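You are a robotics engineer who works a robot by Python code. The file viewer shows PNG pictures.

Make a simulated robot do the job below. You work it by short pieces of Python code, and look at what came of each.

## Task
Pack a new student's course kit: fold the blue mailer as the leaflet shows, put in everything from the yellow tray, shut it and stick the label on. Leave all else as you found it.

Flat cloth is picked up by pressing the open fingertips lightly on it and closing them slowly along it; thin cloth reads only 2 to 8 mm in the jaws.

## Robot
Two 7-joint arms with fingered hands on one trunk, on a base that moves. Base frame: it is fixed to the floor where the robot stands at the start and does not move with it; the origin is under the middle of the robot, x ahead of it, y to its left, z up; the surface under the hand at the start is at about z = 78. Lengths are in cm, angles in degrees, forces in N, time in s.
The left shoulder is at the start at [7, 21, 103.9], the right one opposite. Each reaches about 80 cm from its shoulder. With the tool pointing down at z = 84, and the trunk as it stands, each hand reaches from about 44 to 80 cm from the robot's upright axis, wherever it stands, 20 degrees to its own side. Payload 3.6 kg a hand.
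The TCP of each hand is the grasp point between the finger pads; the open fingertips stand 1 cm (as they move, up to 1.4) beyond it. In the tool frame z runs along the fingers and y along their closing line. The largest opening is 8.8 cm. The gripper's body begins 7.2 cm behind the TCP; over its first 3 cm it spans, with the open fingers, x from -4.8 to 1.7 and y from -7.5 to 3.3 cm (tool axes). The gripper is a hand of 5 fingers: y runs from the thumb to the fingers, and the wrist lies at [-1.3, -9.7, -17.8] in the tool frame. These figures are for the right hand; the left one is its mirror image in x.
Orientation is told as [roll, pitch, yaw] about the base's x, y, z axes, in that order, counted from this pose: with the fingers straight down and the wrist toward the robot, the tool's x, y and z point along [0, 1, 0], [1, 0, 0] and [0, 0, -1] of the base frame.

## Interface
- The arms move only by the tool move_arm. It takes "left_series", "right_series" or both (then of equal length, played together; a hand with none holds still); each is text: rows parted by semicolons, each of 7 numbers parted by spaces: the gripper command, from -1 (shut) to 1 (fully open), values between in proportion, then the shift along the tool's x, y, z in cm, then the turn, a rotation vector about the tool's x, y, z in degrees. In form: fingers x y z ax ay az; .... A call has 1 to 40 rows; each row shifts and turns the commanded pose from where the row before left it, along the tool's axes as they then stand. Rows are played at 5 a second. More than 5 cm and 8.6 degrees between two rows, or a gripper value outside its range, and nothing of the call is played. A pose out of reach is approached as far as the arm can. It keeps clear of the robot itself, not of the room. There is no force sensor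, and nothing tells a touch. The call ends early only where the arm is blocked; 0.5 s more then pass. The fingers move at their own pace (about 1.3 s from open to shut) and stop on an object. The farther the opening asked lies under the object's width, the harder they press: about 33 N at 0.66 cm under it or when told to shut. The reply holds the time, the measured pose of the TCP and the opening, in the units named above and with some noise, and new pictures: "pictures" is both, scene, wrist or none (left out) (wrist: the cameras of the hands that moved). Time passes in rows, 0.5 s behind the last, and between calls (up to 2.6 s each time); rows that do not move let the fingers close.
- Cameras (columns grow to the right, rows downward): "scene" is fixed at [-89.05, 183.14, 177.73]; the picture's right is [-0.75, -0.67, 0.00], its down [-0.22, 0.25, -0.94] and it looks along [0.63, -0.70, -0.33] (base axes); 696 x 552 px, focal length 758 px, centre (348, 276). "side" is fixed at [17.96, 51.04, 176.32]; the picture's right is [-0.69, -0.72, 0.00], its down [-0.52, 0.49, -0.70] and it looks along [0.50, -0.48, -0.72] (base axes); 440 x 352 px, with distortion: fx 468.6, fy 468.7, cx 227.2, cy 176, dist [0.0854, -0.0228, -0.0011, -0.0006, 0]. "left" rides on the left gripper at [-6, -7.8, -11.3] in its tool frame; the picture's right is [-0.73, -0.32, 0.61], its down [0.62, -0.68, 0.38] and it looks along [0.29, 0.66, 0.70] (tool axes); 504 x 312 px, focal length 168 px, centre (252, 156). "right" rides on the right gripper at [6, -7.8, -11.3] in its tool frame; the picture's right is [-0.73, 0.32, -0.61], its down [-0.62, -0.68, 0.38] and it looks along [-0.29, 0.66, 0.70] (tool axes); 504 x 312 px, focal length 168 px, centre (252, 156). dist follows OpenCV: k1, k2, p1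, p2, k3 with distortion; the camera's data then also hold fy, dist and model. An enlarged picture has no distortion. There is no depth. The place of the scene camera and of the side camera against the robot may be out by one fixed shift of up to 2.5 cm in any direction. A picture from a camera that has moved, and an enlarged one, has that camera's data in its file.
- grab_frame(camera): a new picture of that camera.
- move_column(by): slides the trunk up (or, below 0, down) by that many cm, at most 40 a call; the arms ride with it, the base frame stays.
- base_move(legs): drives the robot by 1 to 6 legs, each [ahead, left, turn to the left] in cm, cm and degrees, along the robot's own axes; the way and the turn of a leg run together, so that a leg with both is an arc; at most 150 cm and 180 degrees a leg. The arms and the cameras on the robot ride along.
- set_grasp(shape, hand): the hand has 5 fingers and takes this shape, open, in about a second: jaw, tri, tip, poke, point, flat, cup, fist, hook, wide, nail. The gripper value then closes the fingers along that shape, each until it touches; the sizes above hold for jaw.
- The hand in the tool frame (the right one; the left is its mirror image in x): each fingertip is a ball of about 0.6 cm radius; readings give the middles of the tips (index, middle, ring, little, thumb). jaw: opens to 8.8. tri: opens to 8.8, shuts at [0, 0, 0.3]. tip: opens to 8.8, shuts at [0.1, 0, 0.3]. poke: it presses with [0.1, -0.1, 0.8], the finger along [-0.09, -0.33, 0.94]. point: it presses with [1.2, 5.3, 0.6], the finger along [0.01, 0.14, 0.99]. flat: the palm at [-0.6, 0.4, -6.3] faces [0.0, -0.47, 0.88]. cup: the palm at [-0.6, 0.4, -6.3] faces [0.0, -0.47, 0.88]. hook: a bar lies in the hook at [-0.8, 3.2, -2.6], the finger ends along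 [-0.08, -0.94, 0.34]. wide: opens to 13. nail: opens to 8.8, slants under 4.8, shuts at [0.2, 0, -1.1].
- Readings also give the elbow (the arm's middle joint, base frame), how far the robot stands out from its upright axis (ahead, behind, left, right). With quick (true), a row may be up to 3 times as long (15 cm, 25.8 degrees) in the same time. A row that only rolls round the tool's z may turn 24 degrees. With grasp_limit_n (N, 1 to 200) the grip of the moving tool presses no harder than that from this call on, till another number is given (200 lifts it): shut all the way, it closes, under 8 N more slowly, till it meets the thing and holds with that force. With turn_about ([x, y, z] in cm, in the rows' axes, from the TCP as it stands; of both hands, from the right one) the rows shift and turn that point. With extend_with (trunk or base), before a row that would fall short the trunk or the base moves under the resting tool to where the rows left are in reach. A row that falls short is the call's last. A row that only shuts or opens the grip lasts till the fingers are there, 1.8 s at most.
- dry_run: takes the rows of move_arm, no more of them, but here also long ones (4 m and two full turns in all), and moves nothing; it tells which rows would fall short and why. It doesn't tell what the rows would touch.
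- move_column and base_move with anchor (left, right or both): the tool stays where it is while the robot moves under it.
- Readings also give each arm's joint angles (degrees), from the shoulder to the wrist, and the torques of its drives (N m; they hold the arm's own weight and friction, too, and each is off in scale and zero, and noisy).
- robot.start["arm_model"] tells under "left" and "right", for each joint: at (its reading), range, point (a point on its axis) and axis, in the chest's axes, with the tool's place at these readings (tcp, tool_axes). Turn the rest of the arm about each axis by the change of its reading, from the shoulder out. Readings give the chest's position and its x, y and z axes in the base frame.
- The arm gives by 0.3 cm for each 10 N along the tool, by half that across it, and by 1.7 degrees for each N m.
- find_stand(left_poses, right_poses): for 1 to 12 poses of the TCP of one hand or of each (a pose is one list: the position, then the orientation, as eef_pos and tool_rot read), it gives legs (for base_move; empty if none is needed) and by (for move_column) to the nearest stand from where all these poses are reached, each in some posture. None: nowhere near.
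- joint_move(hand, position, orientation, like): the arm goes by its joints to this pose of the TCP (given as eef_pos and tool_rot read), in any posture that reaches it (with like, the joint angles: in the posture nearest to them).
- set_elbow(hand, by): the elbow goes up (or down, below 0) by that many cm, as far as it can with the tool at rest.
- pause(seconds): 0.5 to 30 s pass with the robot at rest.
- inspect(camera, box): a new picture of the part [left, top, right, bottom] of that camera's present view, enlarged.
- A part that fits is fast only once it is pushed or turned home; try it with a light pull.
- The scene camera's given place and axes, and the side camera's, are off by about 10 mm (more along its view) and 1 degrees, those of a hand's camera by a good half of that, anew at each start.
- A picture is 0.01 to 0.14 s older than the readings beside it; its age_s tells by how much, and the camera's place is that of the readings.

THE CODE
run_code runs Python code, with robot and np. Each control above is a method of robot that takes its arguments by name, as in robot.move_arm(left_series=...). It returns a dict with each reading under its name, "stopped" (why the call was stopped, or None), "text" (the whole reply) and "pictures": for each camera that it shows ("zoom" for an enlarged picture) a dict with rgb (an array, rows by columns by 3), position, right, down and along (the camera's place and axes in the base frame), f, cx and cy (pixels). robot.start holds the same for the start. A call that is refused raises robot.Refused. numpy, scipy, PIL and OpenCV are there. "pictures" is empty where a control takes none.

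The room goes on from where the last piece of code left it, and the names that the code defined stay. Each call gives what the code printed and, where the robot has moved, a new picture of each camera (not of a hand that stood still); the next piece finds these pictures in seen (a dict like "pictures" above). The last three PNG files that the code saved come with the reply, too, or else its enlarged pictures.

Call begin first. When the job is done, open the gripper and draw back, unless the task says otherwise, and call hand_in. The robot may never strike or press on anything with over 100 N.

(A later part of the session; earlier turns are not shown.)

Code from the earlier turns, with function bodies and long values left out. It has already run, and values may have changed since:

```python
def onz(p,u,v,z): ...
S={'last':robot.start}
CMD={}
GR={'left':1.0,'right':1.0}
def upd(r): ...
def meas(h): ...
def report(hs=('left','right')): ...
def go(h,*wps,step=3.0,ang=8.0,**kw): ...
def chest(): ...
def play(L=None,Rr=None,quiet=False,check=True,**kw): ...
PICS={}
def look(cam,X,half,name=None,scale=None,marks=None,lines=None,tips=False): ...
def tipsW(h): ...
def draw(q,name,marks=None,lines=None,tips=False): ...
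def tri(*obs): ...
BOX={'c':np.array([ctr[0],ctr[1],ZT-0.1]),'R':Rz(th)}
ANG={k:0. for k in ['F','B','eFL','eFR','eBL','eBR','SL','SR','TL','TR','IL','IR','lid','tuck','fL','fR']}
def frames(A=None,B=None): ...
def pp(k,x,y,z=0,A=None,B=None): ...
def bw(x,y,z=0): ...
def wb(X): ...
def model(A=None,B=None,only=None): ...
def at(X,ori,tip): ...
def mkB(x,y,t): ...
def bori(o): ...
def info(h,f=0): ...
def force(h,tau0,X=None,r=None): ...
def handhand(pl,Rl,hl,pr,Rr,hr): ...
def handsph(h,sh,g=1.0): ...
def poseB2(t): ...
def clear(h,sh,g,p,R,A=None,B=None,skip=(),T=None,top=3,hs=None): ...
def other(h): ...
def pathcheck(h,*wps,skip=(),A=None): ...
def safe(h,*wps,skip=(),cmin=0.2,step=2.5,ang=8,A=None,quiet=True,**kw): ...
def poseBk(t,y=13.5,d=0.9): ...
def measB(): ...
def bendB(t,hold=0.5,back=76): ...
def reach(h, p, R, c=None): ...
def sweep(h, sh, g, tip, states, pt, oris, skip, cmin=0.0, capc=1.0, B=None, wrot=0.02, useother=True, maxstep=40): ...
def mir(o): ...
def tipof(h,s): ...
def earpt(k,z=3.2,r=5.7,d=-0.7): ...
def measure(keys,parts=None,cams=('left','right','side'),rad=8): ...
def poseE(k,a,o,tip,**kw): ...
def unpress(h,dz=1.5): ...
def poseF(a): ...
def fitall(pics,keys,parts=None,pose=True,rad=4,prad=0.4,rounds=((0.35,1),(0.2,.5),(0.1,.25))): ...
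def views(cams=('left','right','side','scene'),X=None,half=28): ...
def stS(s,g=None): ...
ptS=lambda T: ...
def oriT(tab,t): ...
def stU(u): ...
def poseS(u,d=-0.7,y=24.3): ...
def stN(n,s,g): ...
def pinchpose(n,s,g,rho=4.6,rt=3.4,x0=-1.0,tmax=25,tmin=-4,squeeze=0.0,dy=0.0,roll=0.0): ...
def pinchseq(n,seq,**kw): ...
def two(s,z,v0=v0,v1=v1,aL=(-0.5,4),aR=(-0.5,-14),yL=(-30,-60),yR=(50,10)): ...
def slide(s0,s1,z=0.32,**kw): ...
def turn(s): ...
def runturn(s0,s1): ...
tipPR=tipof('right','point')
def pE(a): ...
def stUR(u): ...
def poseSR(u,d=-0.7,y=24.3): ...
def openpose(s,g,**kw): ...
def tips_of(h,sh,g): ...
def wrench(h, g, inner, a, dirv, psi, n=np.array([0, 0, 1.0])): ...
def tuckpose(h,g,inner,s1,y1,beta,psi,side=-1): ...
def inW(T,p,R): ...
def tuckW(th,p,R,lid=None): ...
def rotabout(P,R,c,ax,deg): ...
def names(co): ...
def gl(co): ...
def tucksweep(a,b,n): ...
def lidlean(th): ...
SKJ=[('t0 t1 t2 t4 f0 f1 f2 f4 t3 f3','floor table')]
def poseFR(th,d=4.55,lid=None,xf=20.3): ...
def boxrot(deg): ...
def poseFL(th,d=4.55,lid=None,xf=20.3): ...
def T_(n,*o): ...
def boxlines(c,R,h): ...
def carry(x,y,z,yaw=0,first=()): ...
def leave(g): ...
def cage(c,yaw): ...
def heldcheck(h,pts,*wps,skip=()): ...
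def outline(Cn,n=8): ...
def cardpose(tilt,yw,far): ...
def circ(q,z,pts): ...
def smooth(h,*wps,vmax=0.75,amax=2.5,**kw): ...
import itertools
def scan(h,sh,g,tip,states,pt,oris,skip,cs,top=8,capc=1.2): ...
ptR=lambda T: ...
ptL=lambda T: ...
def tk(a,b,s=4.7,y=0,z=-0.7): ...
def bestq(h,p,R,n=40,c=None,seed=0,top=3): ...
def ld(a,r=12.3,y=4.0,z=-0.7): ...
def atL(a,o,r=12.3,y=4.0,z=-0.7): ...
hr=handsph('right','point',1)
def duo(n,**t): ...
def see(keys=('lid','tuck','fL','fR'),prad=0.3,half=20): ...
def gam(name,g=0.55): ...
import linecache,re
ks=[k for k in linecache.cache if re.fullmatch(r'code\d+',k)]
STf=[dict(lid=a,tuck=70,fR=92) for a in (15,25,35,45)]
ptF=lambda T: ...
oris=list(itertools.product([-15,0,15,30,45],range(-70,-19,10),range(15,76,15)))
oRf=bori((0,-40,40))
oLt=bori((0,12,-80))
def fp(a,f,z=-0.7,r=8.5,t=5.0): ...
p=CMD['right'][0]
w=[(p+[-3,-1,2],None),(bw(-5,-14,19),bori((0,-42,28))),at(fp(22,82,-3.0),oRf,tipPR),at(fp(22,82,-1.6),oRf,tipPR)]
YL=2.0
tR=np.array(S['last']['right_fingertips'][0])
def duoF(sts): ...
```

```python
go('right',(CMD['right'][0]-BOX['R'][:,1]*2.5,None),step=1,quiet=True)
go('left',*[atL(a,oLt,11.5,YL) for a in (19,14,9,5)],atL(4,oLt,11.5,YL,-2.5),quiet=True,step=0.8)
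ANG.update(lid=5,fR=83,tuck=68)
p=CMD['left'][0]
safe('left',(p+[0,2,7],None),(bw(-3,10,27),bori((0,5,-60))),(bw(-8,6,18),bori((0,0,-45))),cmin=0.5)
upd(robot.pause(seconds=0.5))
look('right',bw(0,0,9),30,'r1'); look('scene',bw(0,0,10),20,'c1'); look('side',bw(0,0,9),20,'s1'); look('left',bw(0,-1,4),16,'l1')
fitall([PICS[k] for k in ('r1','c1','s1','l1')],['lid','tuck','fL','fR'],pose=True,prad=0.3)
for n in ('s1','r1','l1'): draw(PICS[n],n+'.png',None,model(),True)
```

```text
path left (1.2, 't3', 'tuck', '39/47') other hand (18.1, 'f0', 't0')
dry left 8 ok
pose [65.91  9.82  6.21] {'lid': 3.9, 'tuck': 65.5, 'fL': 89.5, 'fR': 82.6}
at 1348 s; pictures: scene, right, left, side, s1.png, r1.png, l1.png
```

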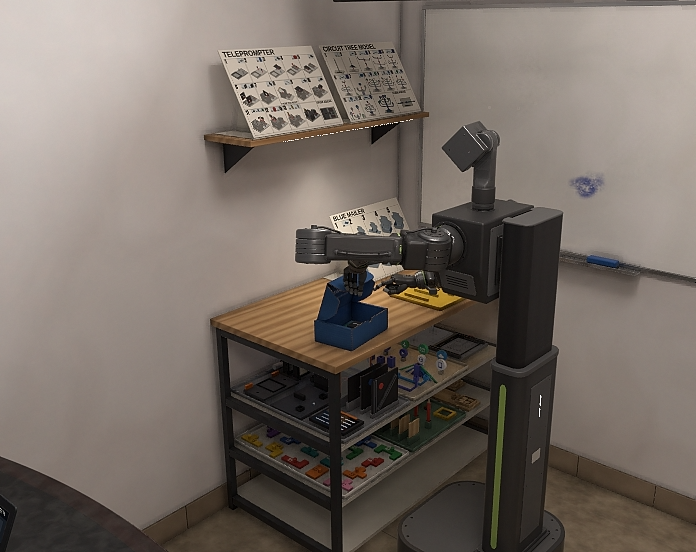

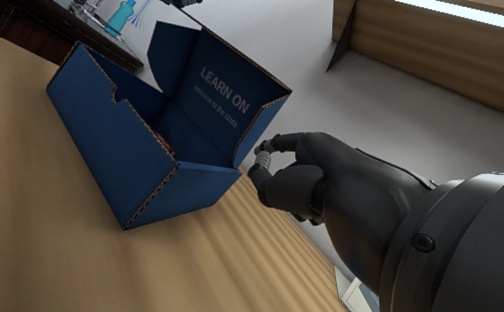

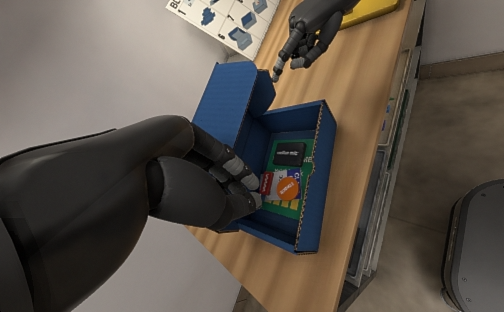

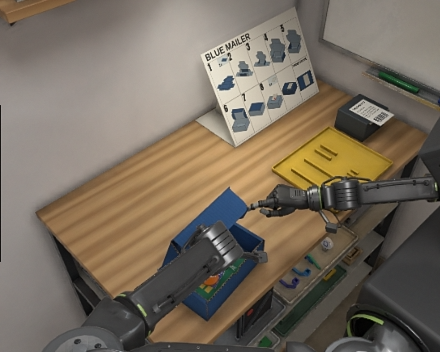

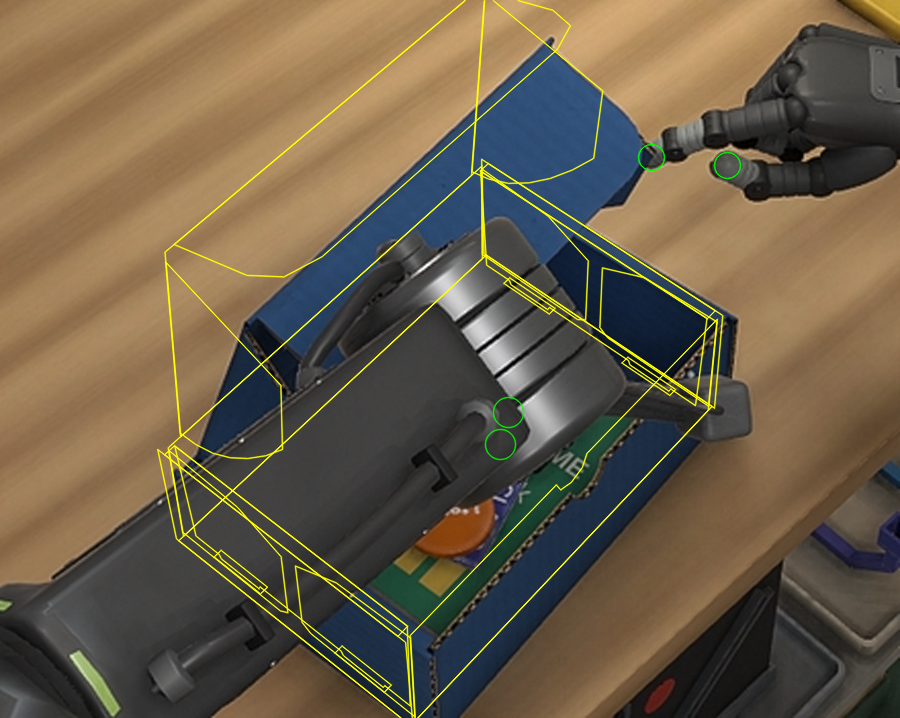

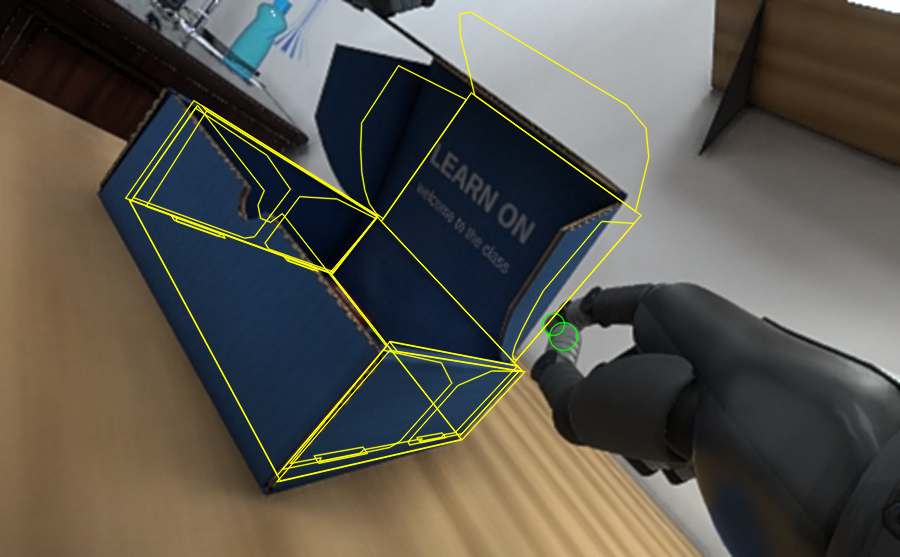

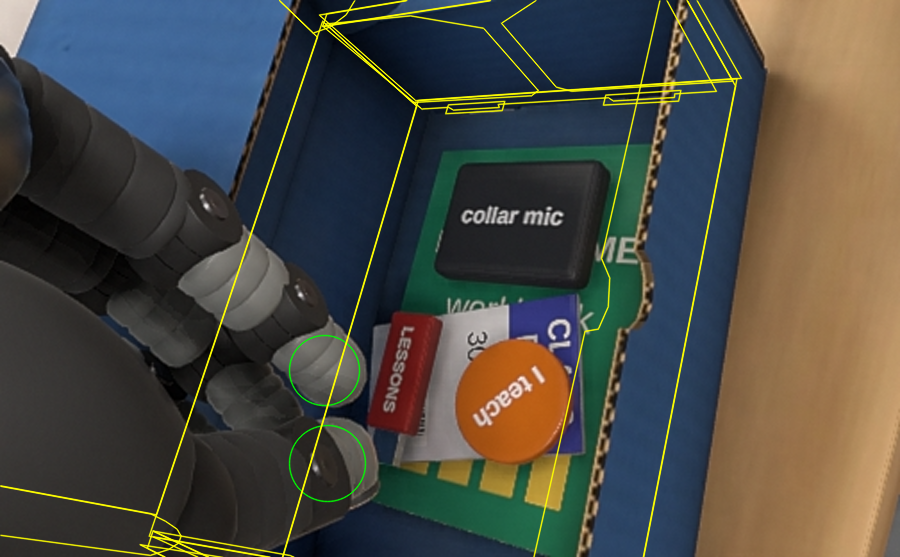

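```python
BOX.update(mkB(64.8,9.9,8)); ANG.update(lid=24,tuck=80,fL=84,fR=83)
fitall([PICS[k] for k in ('r1','c1','s1','l1')],['lid','tuck','fL','fR'],pose=True,prad=0.5)
fitall([PICS[k] for k in ('r1','c1','s1','l1')],['lid','tuck','fL','fR'],pose=True,prad=0.3)
for n in ('s1','r1','c1'): draw(PICS[n],n+'.png',None,model(),True)
info('left'); print(S['last']['left_fingertips']); print(clear('left','jaw',-0.95,*meas('left')))
```

```text
pose [64.84  9.72  7.88] {'lid': 16.8, 'tuck': 92.2, 'fL': 84.8, 'fR': 81.5}
pose [64.85  9.72  8.  ] {'lid': 16.8, 'tuck': 94.5, 'fL': 82.5, 'fR': 81.1}
left err [ 0.16 -0.16  0.  ] tip [-6.64  5.08 17.58] [-0.5, 0.74, 0.42] tau [10.79, -1.11, 5.03, -1.18, 0.0, 0.31, 0.01]
[[-0.5, 0.74, 0.42], [0.91, 0.7, 0.37], [2.29, 0.76, -0.03], [3.63, 0.89, -0.99], [-0.04, -0.86, 0.2]]
[(0.18, 't3', 'tuck'), (3.39, 't3', 'fL'), (5.29, 'f3', 'lid')]
at 1348 s; pictures: s1.png, r1.png, c1.png
```

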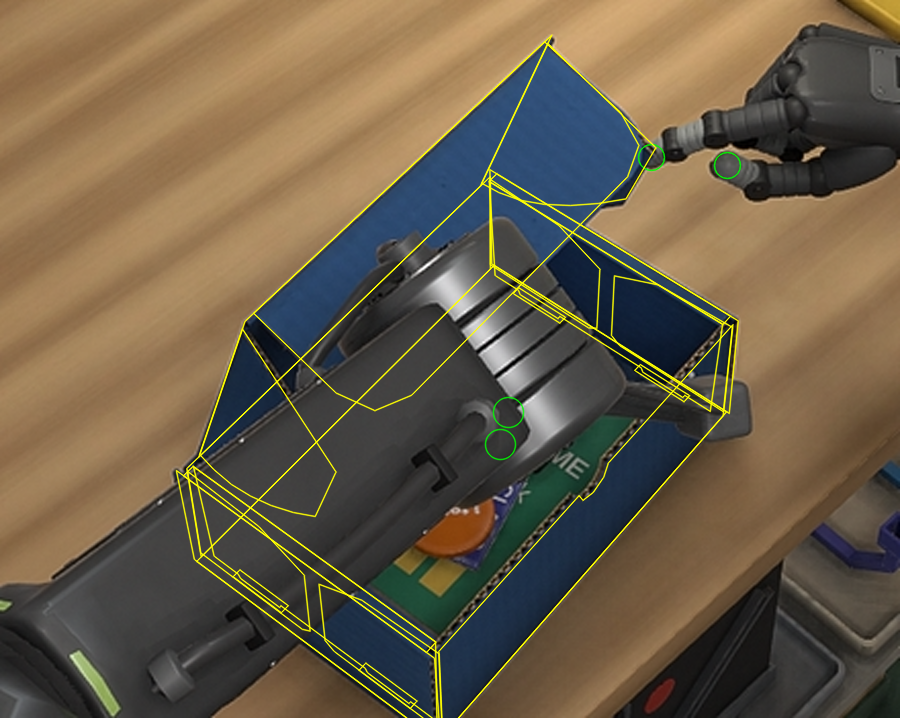

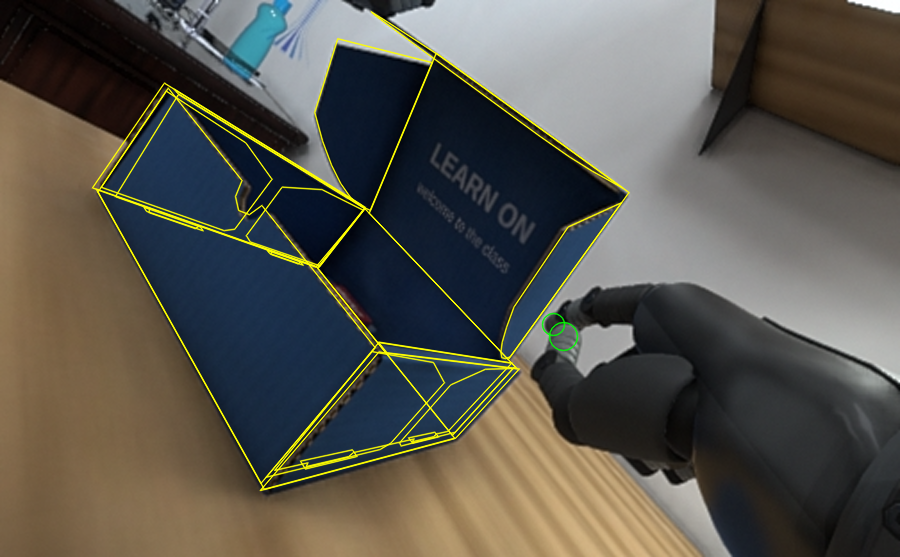

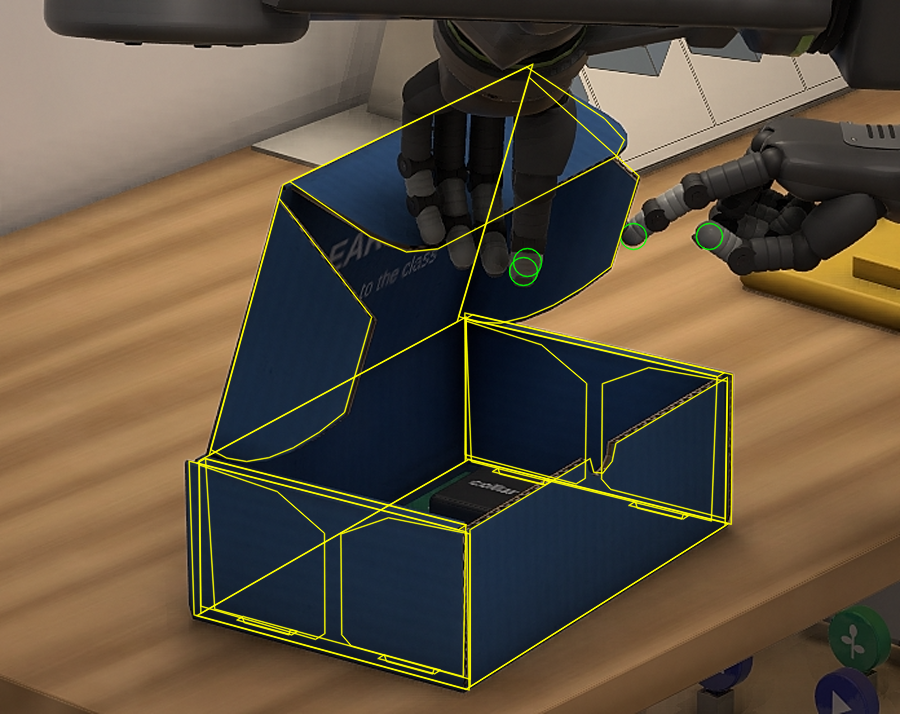

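```python
p=CMD['left'][0]
go('left',(p+[0.3,0,3],None),(p+[0,0,7],None),(p+[-5,1,9],None),step=1.2,quiet=True); upd(robot.pause(seconds=0.5))
def refit(keys=('lid','tuck','fL','fR'),prad=0.3,rad=4,show=('s1','r1','c1'),use=('r1','c1','s1','l1'),X=None):
    X=bw(0,0,9) if X is None else X
    for n,cam,hf in (('r1','right',30),('c1','scene',20),('s1','side',20),('l1','left',20)):
        if n in use or n in show: look(cam,X,hf,n)
    fitall([PICS[k] for k in use],list(keys),pose=True,prad=prad,rad=rad)
    for n in show: draw(PICS[n],n+'.png',None,model(),True)
ANG.update(lid=8,tuck=69); refit(show=('l1','r1','c1'))
```

```text
pose [64.94  9.71  7.7 ] {'lid': 11.4, 'tuck': 71.3, 'fL': 83.6, 'fR': 81.5}
at 1351 s; pictures: scene, left, side, l1.png, r1.png, c1.png
```

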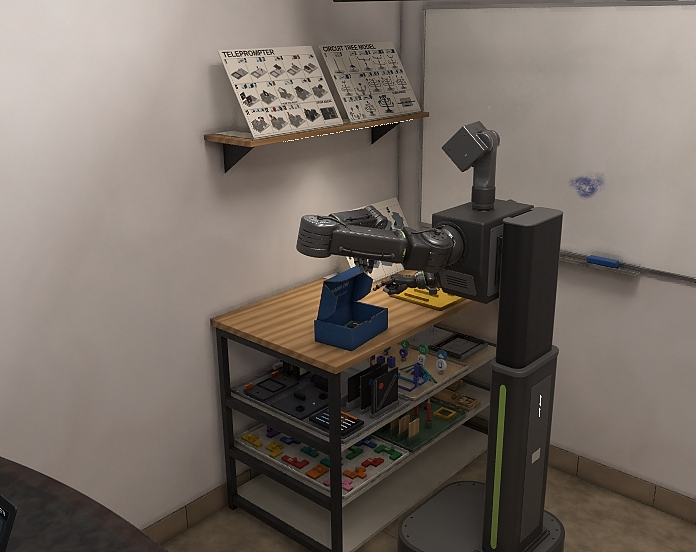

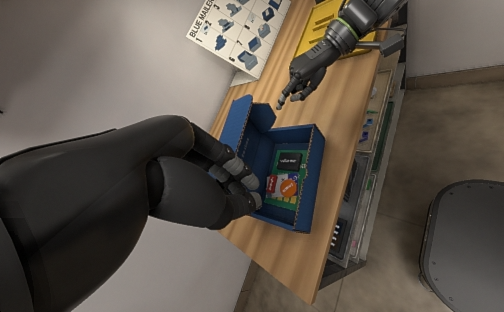

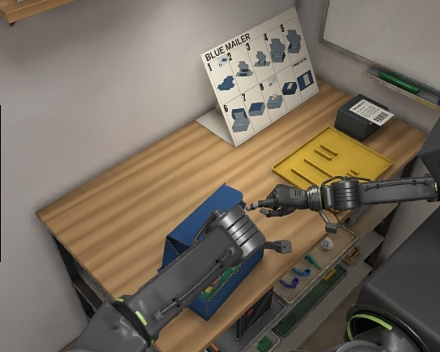

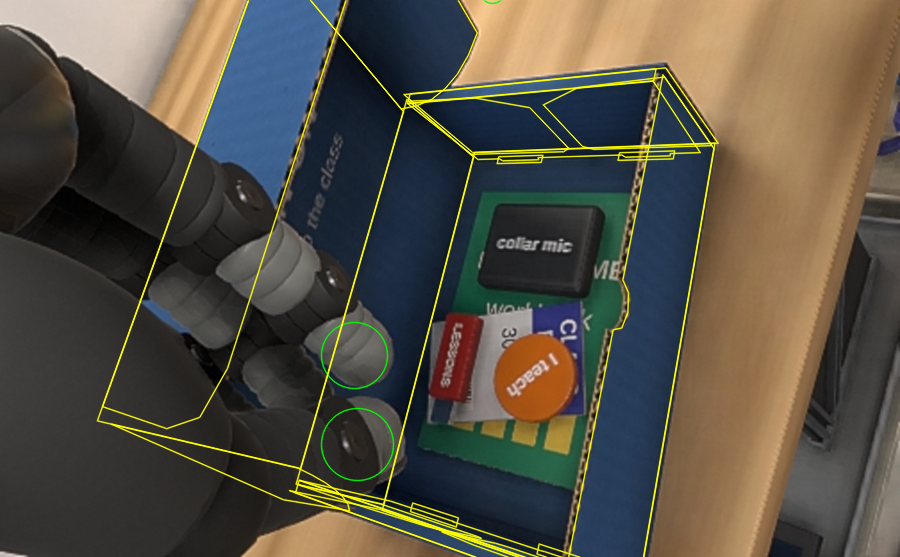

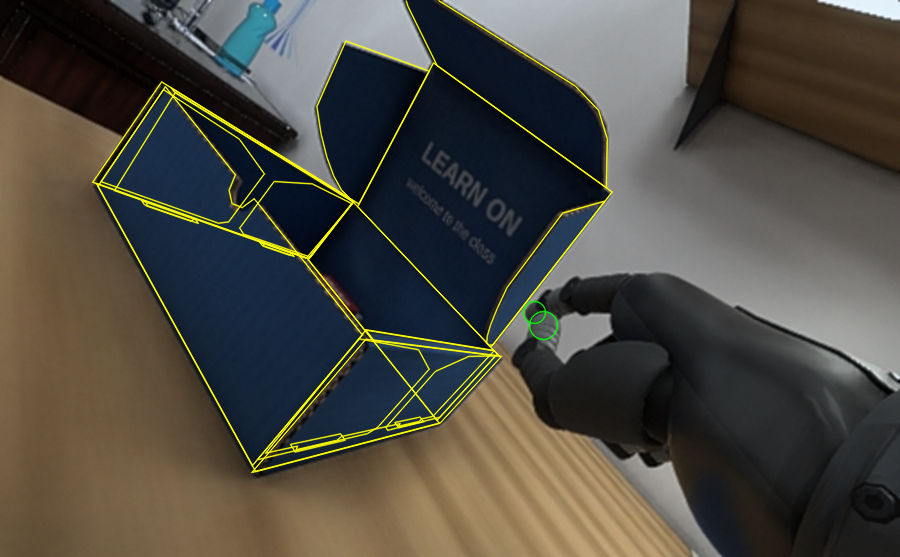

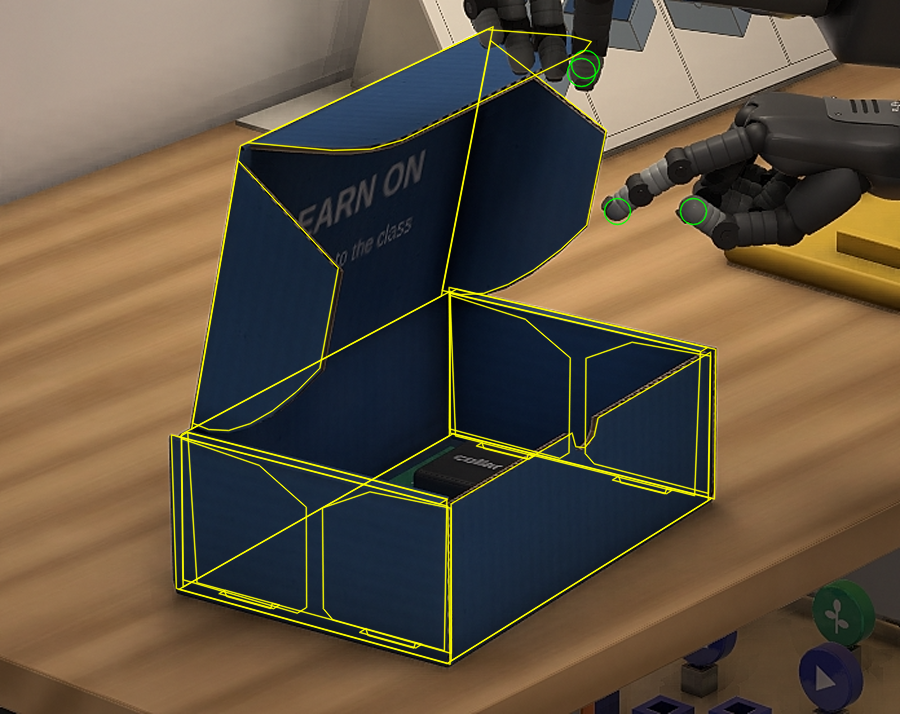

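```python
look('left',bw(0,-4,2),9,'l2'); look('scene',bw(0,-4,2),7,'c2'); look('side',bw(0,-4,2),10,'s2')
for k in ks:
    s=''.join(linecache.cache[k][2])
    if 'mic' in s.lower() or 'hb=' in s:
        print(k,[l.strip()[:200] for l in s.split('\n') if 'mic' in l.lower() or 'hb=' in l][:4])
```

```text
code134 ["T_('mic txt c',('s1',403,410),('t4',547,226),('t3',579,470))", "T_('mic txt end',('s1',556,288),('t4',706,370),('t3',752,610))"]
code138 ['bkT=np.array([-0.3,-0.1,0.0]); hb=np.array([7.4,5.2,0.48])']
at 1351 s; pictures: l2.png, c2.png, s2.png
```

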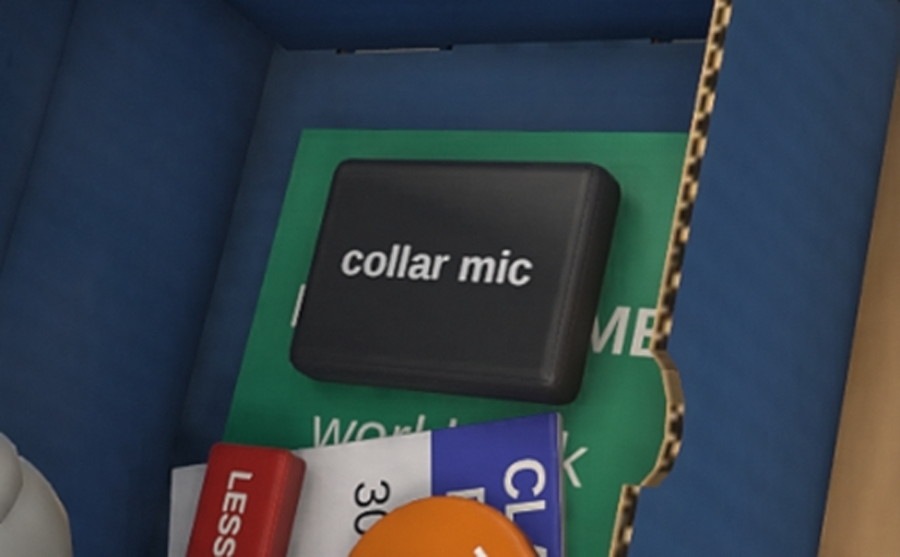

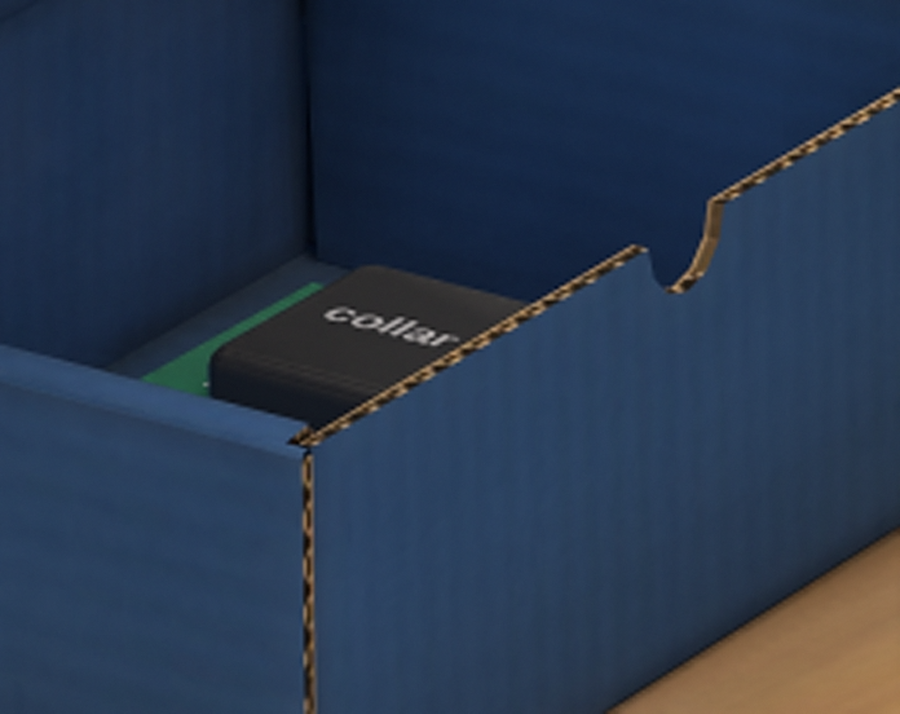

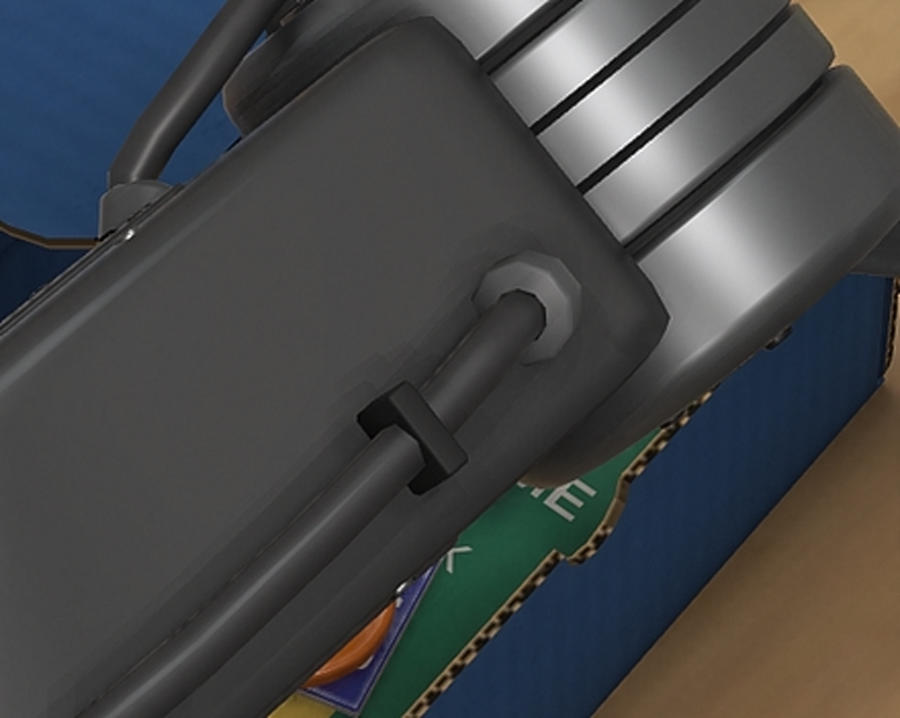

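```python
X1,e=tri(('l2',351,263),('c2',338,315)); print(wb(X1),e)
X2,e=tri(('l2',441,266),('c2',447,338)); print(wb(X2),e)
zt=(X1[2]+X2[2])/2
for uv in [(340,160),(598,165),(552,392),(298,368)]: print(wb(onz(PICS['l2'],*uv,zt)))
MC=wb(onz(PICS['l2'],442,268,zt)); print('mic centre',MC)
STg=[dict(lid=8,fR=f) for f in (83,100,115,130)]
RF,TF=7.0,5.0
ptF=lambda T:(T['fR']@[14.45+RF,-9.75-TF,-0.7,1])[:3]
oris=list(itertools.product([-15,0,15,30,45],range(-60,-19,10),range(0,76,15)))
oF=scan('right','point',1,tR,STg,ptF,oris,[('f0 t0','fR')],[chest()[0]],top=20,capc=1.5)
ptH=lambda T:bw(MC[0]-0.3,MC[1]+0.5,MC[2]+0.6)
oris=list(itertools.product([-20,-10,0,10],range(-20,11,10),range(-90,1,15)))
oH=scan('left','jaw',-0.95,np.array([0.3,0.1,0.35]),[STg[0],STg[-1]],ptH,oris,[],[chest()[0]],top=20,capc=1.5)
```

```text
[ 2.27 -4.16  2.16] 0.013759892927403983
[ 0.14 -4.17  2.24] 0.015212023310786327
[ 3.1  -6.46  2.2 ]
[-2.75 -6.41  2.2 ]
[-2.78 -1.78  2.2 ]
[ 2.89 -1.81  2.2 ]
mic centre [ 0.11 -4.14  2.2 ]
   ((-15, -60, 30), (1.5, 't4', 'fR', 0), array([64.]))
   ((-15, -60, 45), (1.8, 't4', 'fR', 0), array([53.]))
   ((-15, -60, 60), (2.16, 't4', 'fR', 0), array([38.]))
   ((-15, -50, 30), (1.53, 't4', 'fR', 0), array([72.]))
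   ((-15, -50, 45), (1.86, 't4', 'fR', 0), array([67.]))
   ((-15, -50, 60), (2.25, 't4', 'fR', 0), array([50.]))
   ((-15, -50, 75), (2.63, 't4', 'fR', 0), array([29.]))
   ((-15, -40, 45), (1.81, 't4', 'fR', 0), array([69.]))
   ((-15, -40, 60), (2.23, 't4', 'fR', 0), array([60.]))
   ((-15, -40, 75), (2.66, 't4', 'fR', 0), array([38.]))
   ((-15, -30, 45), (1.72, 't4', 'fR', 0), array([58.]))
   ((-15, -30, 60), (2.14, 't4', 'fR', 0), array([69.]))
   ((-15, -30, 75), (2.56, 't4', 'fR', 0), array([47.]))
   ((-15, -20, 45), (1.52, 't4', 'fR', 0), array([52.]))
   ((-15, -20, 60), (1.95, 't4', 'fR', 0), array([73.]))
   ((-15, -20, 75), (2.29, 'f1', 'fR', 3), array([53.]))
   ((0, -60, 30), (1.74, 't4', 'fR', 0), array([57.]))
   ((0, -60, 45), (2.06, 't4', 'fR', 0), array([42.]))
   ((0, -50, 30), (1.77, 't4', 'fR', 0), array([72.]))
   ((0, -50, 45), (2.12, 't4', 'fR', 0), array([54.]))
   ((-20, -10, -30), (1.85, 't2', 'floor', 0), array([56.]))
   ((-20, -10, -15), (1.85, 't2', 'floor', 0), array([38.]))
   ((-20, -10, 0), (1.85, 't2', 'floor', 0), array([27.]))
   ((-20, 0, -15), (1.75, 't2', 'floor', 0), array([52.]))
   ((-20, 0, 0), (1.75, 't2', 'floor', 0), array([40.]))
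   ((-10, -20, -45), (1.95, 't4', 'floor', 0), array([60.]))
   ((-10, -20, -30), (1.71, 'wrist', 'F', 0), array([42.]))
   ((-10, -20, -15), (1.52, 'palm', 'F', 0), array([33.]))
   ((-10, -10, -15), (1.74, 'palm', 'fR', 1), array([34.]))
   ((-10, -10, 0), (1.96, 'palm', 'fR', 1), array([25.]))
   ((-10, 0, 0), (1.89, 'palm', 'fR', 1), array([37.]))
   ((0, -20, -45), (1.91, 't4', 'floor', 0), array([47.]))
   ((0, -20, -30), (1.73, 'f4', 'F', 0), array([34.]))
   ((10, -20, -60), (1.86, 't4', 'floor', 0), array([54.]))
   ((10, -20, -45), (1.48, 'f4', 'F', 0), array([37.]))
   ((-10, -10, -30), (1.46, 'palm', 'fR', 1), array([45.]))
   ((0, -20, -15), (1.43, 'f4', 'F', 0), array([24.]))
   ((10, -10, -45), (1.39, 'palm', 'fR', 1), array([39.]))
   ((-10, 0, -15), (1.38, 'palm', 'fR', 1), array([47.]))
   ((10, -10, -60), (1.37, 'palm', 'fR', 1), array([52.]))
at 1351 s; pictures: none, as the robot has not moved
```

```python
oP=bori((0,-35,-35)); tI=np.array(S['last']['left_fingertips'])
n=-BOX['R'][:,0]; k=np.argmin(tI[[0,1,2,4]]@oP.T@n); tP=tI[[0,1,2,4]][k]; print(k)
w=[(bw(-13,6,16),bori((0,-15,-40))),at(bw(-11,2.5,5),oP,tP),at(bw(-8.3,2.5,4),oP,tP)]
print(clear('left','jaw',-0.95,*at(bw(-7.85,2.5,4),oP,tP),top=3))
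safe('left',*w,cmin=0.3)
go('left',(CMD['left'][0]+[3.2,0,0],None),step=0.5,quiet=True); go('left',(CMD['left'][0]+[-2,0,0],None),step=1,quiet=True)
BOX.update(mkB(67.6,9.7,4)); refit(prad=0.6,use=('r1','c1','s1'))
```

```text
2
[(-0.34, 't3', 'F'), (2.43, 't4', 'table'), (3.29, 't1', 'floor')]
path left (0.03, 't3', 'F', '40/40') other hand (15.7, 'f1', 't0')
Traceback (most recent call last):
  File "code220", line 5, in <module>
    safe('left',*w,cmin=0.3)
    ~~~~^^^^^^^^^^^^^^^^^^^^
  File "code51", line 28, in safe
    if c<cmin or hh<1.0: raise RuntimeError('path too tight')
                         ^^^^^^^^^^^^^^^^^^^^^^^^^^^^^^^^^^^^
RuntimeError: path too tight
at 1351 s; pictures: none, as the robot has not moved
```

```python
for o in [(0,-35,-10),(0,-40,-15),(0,-45,-20),(-10,-40,-10)]:
    oP=bori(o); k=np.argmin(tI[[0,1,2,4]]@oP.T@n); tP=tI[[0,1,2,4]][k]; pz=at(bw(-7.85,2.5,4),oP,tP)
    print(o,k,clear('left','jaw',-0.95,*pz,top=3,skip=[('f0 f1 f2','F')]),round(reach('left',*pz)),round(reach('left',*at(bw(-11,2.5,5),oP,tP))))
```

```text
(0, -35, -10) 2 [(0.09, 't2', 'F'), (2.43, 't4', 'table'), (3.02, 't4', 'floor')] 22 15
(0, -40, -15) 2 [(0.08, 't2', 'F'), (2.33, 't4', 'table'), (3.01, 't4', 'floor')] 31 24
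(0, -45, -20) 2 [(0.07, 't2', 'F'), (2.24, 't4', 'table'), (2.95, 't4', 'floor')] 41 33
(-10, -40, -10) 2 [(0.08, 't2', 'F'), (2.63, 't4', 'table'), (3.25, 't4', 'floor')] 38 30
at 1351 s; pictures: none, as the robot has not moved
```

```python
oP=bori((-5,-40,-15)); tP=tI[2]
w=[(bw(-12,6,16),bori((0,-20,-35))),at(bw(-10.5,4,6),oP,tP),at(bw(-8.4,4,4),oP,tP)]
safe('left',*w,cmin=0.3)
go('left',(CMD['left'][0]+[3.4,0,0],None),step=0.5,quiet=True); go('left',(CMD['left'][0]+[-2,0,0],None),step=1,quiet=True)
BOX.update(mkB(67.4,9.7,3)); refit(prad=0.6,use=('r1','c1','s1'))
```

```text
path left (0.52, 'f2', 'F', '37/37') other hand (17.1, 'f0', 't0')
dry left 8 ['row 1, 2, 3, 4, 5, 6, 7 (row 1: joint 4 at its end (1 is at the shoulder); short by 3.3 cm and 7.0 degrees; another posture of the arm reaches the last pose; with extend_with the robot looks for a place from which the rows are in reach)']
Traceback (most recent call last):
  File "code222", line 3, in <module>
    safe('left',*w,cmin=0.3)
    ~~~~^^^^^^^^^^^^^^^^^^^^
  File "code51", line 29, in safe
    if not dry(h,*wps): raise RuntimeError('out of reach')
                        ^^^^^^^^^^^^^^^^^^^^^^^^^^^^^^^^^^
RuntimeError: out of reach
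at 1351 s; pictures: scene, side
```

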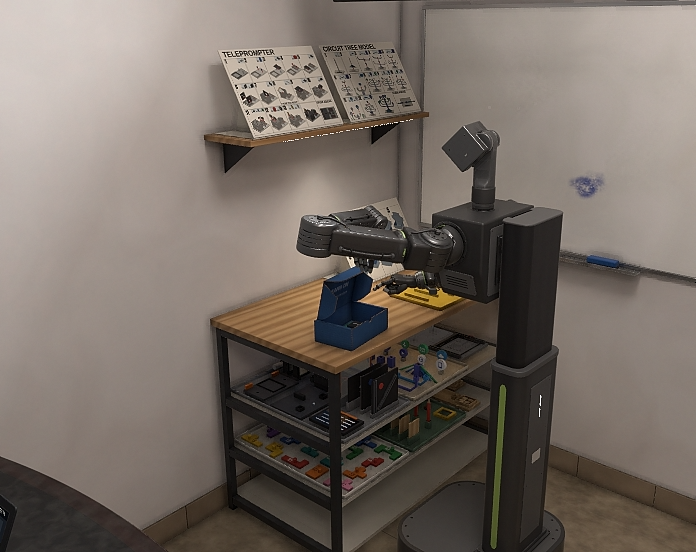

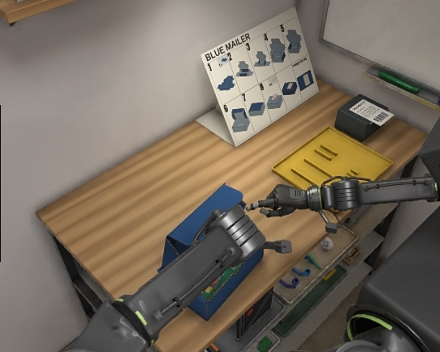

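```python
report(('left',))
w=[(bw(-11,1,18),bori((0,0,-45))),(bw(-11,1,11),bori((0,-15,-35))),at(bw(-10.2,3,6),oP,tP),at(bw(-8.4,4,4),oP,tP)]
safe('left',*w,cmin=0.3)
go('left',(CMD['left'][0]+[3.4,0,0],None),step=0.5,quiet=True); go('left',(CMD['left'][0]+[-2,0,0],None),step=1,quiet=True)
BOX.update(mkB(67.4,9.7,3)); refit(prad=0.6,use=('r1','c1','s1'))
```

```text
left pos [ 52.26  15.75 105.37] rpy [  0.3  -0.2 -38.4] w 0.25 err [ 0.13 -0.09  0.1 ] aerr 0.4 q [111, 58, -104, 144, 69, -60, 56]
path left (0.52, 'f2', 'F', '40/40') other hand (14.6, 'f1', 't0')
dry left 11 ok
pose [67.63  9.91  1.32] {'lid': 11.4, 'tuck': 69.8, 'fL': 83.5, 'fR': 80.8}
at 1358 s; pictures: scene, left, side, s1.png, r1.png, c1.png
```

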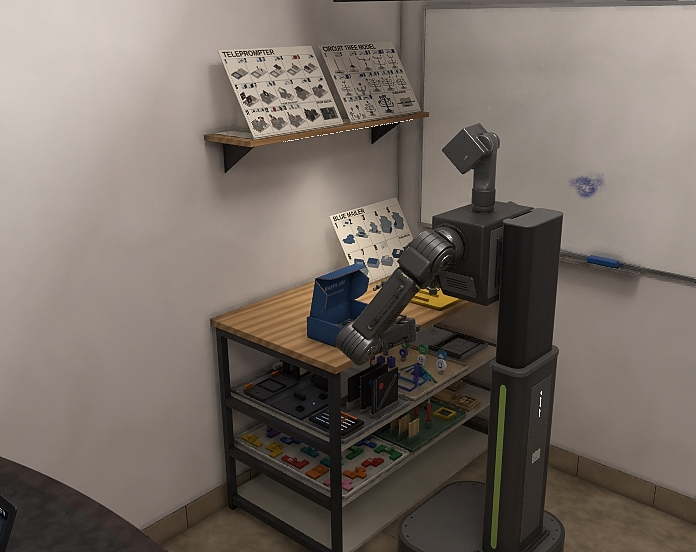

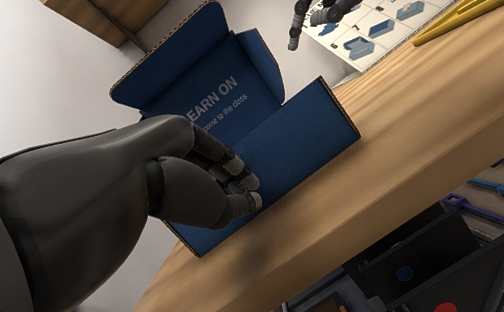

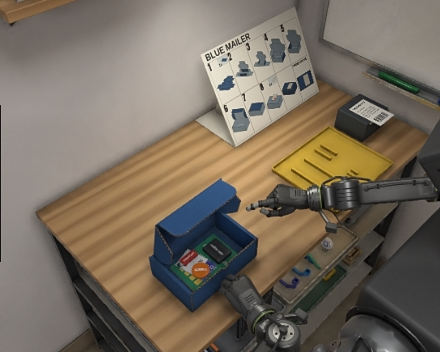

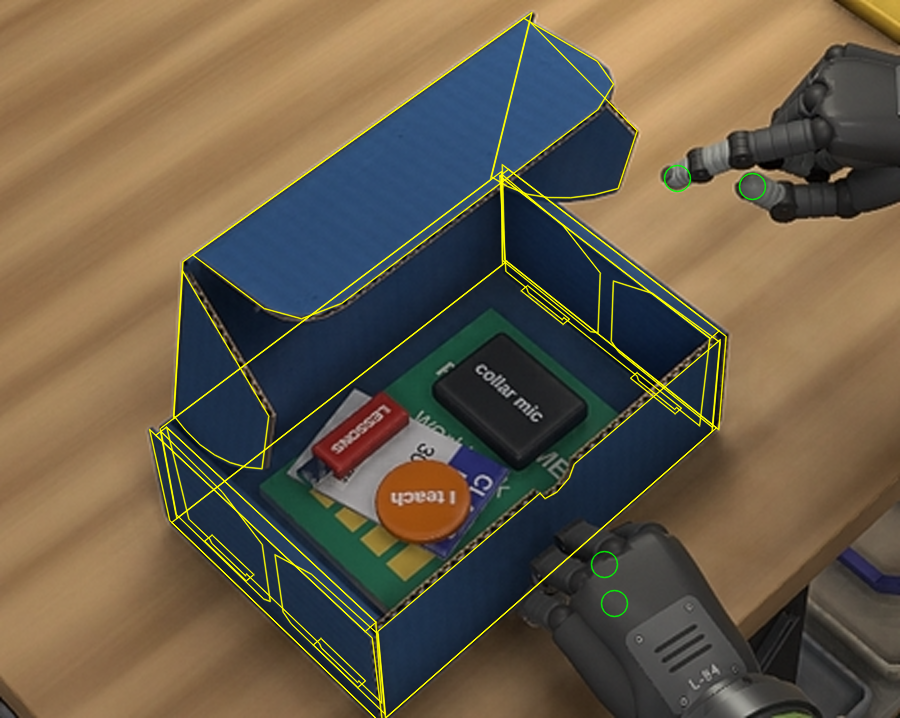

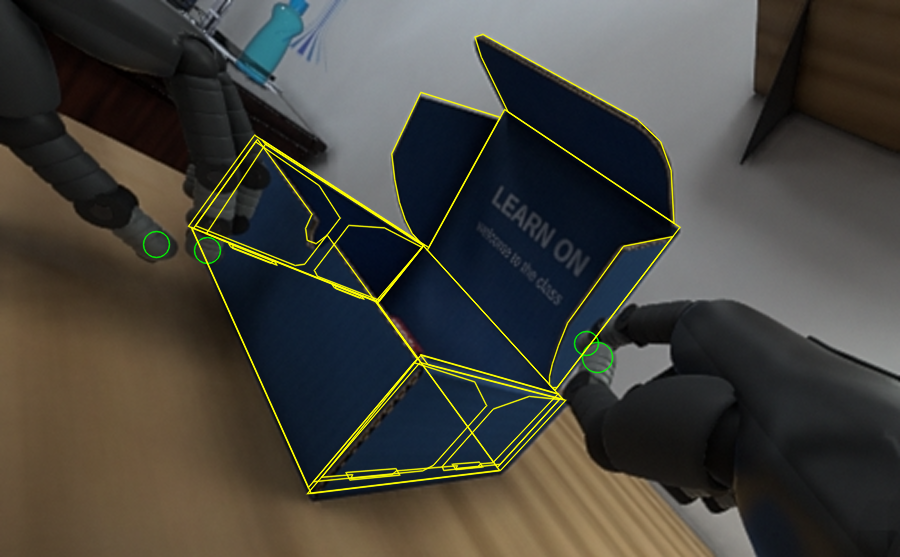

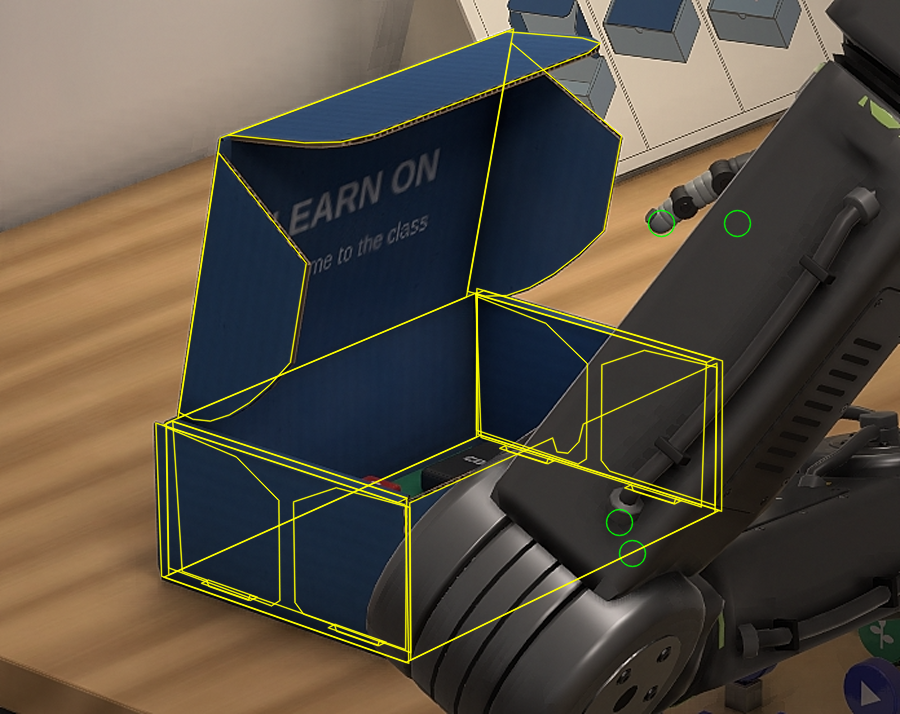

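```python
oH=bori((-10,-12,-32)); tH=np.array([0.3,0.1,0.35]); XH=bw(MC[0]-0.3,MC[1]+0.4,MC[2]+0.6)
w=[(CMD['left'][0]+[-1,-1,6],bori((-5,-28,-25))),at(bw(-5,-1.5,10.5),oH,tH),at(XH+[-1,0,6],oH,tH),at(XH+[0,0,1.2],oH,tH)]
safe('left',*w,cmin=0.4); upd(robot.pause(seconds=0.5)); report(('left',)); print([wb(t) for t in tipsW('left')])
oRf=bori((0,-45,40)); tR=np.array(S['last']['right_fingertips'][0])
hl=handsph('left','jaw',-0.95)
pH=at(XH-[0,0,0.5],oH,tH)
for f in (82,100,115,132):
    pr=at(fp(9,f,r=7.0),oRf,tR); print(f,handhand(*pH,hl,*pr,hr),clear('right',None,None,*pr,A=dict(lid=9,fR=f),hs=hr,skip=[('f0 t0','fR')],top=2),clear('left',None,None,*pH,A=dict(lid=11,fR=f),hs=hl,skip=SKJ,top=2))
look('side',bw(0,-3,8),16,'s1',lines=model(),tips=True); look('left',bw(0,-4,3),12,'l1',tips=True)
```

```text
path left (1.01, 'wrist', 'tuck', '27/35') other hand (7.3, 'f0', 't0')
dry left 8 ok
left pos [67.36  6.27 82.75] rpy [ -9.9 -12.1 -30.4] w 0.25 err [0.11 0.22 0.11] aerr 0.3 q [58, 34, -89, 98, 26, -36, 60]
[array([ 0.02, -4.53,  4.31]), array([ 0.87, -3.31,  4.17]), array([ 1.65, -2.14,  4.27]), array([ 2.29, -0.86,  5.01]), array([-1.07, -3.27,  4.11])]
82 (6.2, 'palm', 't0') [(1.95, 't4', 'fR'), (4.18, 't0', 'lid')] [(2.79, 'wrist', 'F'), (3.0, 'palm', 'lid')]
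100 (4.8, 'palm', 't0') [(2.44, 't4', 'fR'), (4.19, 't0', 'lid')] [(2.79, 'wrist', 'F'), (3.0, 'palm', 'lid')]
115 (3.8, 'palm', 't0') [(2.83, 't4', 'fR'), (3.97, 't0', 'lid')] [(2.56, 'palm', 'fR'), (2.79, 'wrist', 'F')]
132 (3.0, 'palm', 't0') [(3.17, 't4', 'fR'), (3.33, 't0', 'lid')] [(1.55, 'palm', 'fR'), (2.79, 'wrist', 'F')]
at 1361 s; pictures: scene, left, side, s1.png, l1.png
```

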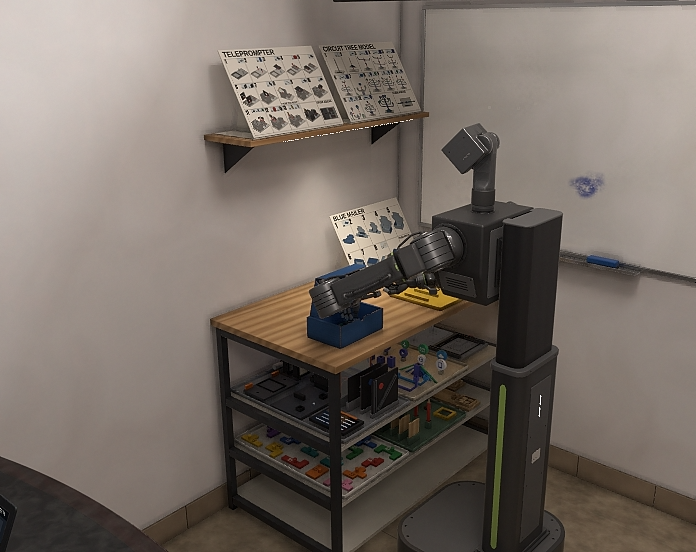

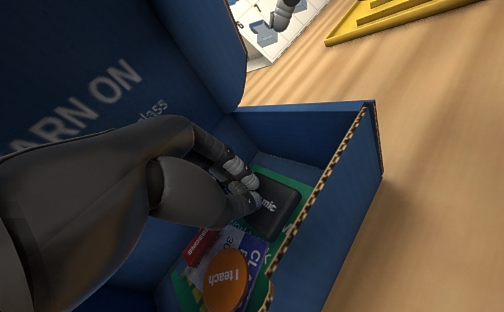

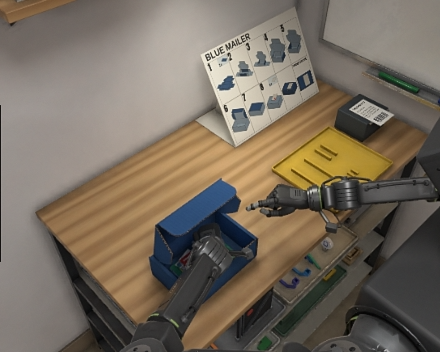

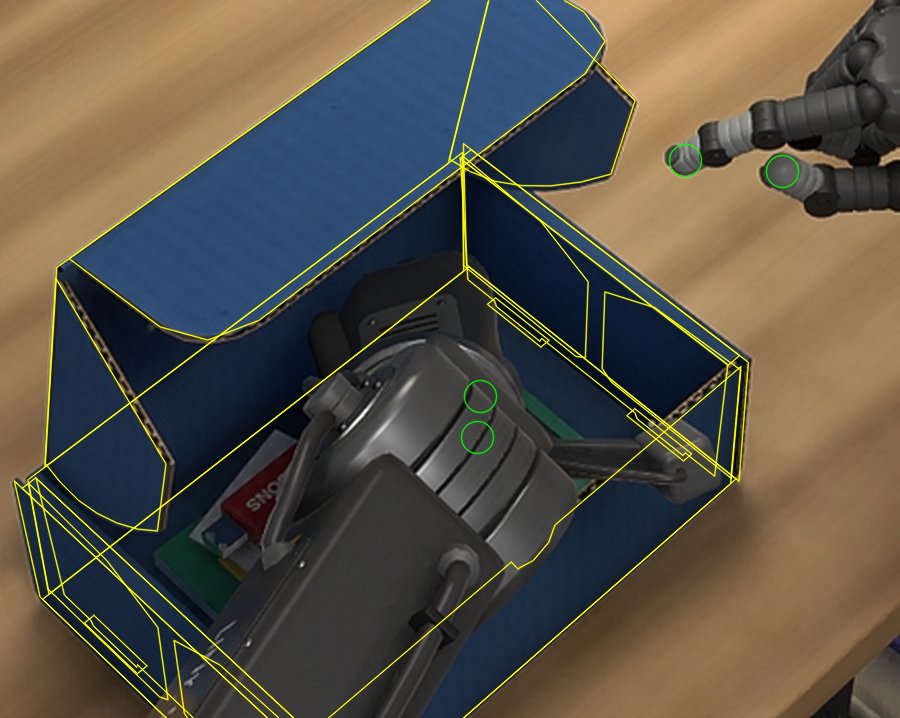

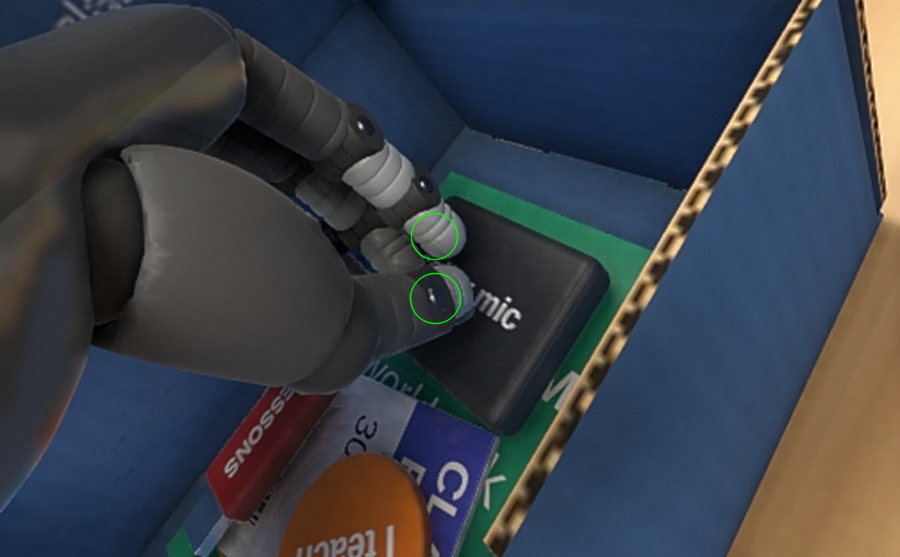

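```python
tauL0=np.array(S['last']['left_joint torques'])
p=CMD['left'][0]-BOX['R'][:,1]*0.6
go('left',(p,None),(p-[0,0,2.1],None),step=0.5,quiet=True); upd(robot.pause(seconds=0.5)); info('left'); print('F',force('left',tauL0).round(1))
def fpose(f,l,t=4.4,z=-0.7): return at(fp(l,f,z,r=6.4,t=t),oRf,tR)
safe('right',fpose(82,11,z=-2.0),cmin=0.3)
go('right',*[fpose(f,l) for f,l in [(82,11),(92,8),(105,4),(118,0),(126,-2),(131,-3)]],step=0.5,quiet=True); upd(robot.pause(seconds=0.5)); info('right')
ANG.update(lid=-2,fR=126)
refit(keys=('lid','fR'),prad=0.15,use=('r1','s1','l1'),show=('r1','s1','l1'),X=bw(2,-5,12))
```

```text
left err [-0.03  0.01  0.84] tip [-0.12 -5.33  2.95] [-0.5, 0.74, 0.42] tau [6.13, 1.24, -0.67, -2.15, 0.59, -0.99, -0.16]
F [  2.2  -2.1 -16.5]
path right (1.08, 't0', 'fR', '6/6') other hand (6.8, 't0', 'palm')
dry right 1 ok
right err [ 0.04 -0.23  0.09] tip [ 3.76 -7.5  14.36] [1.17, 5.65, -0.11] tau [11.56, 2.65, 4.13, 3.65, 0.08, 0.55, 0.1]
pose [67.59  9.9   1.36] {'lid': -1.2, 'fR': 134.6}
at 1370 s; pictures: scene, right, left, side, r1.png, s1.png, l1.png
```

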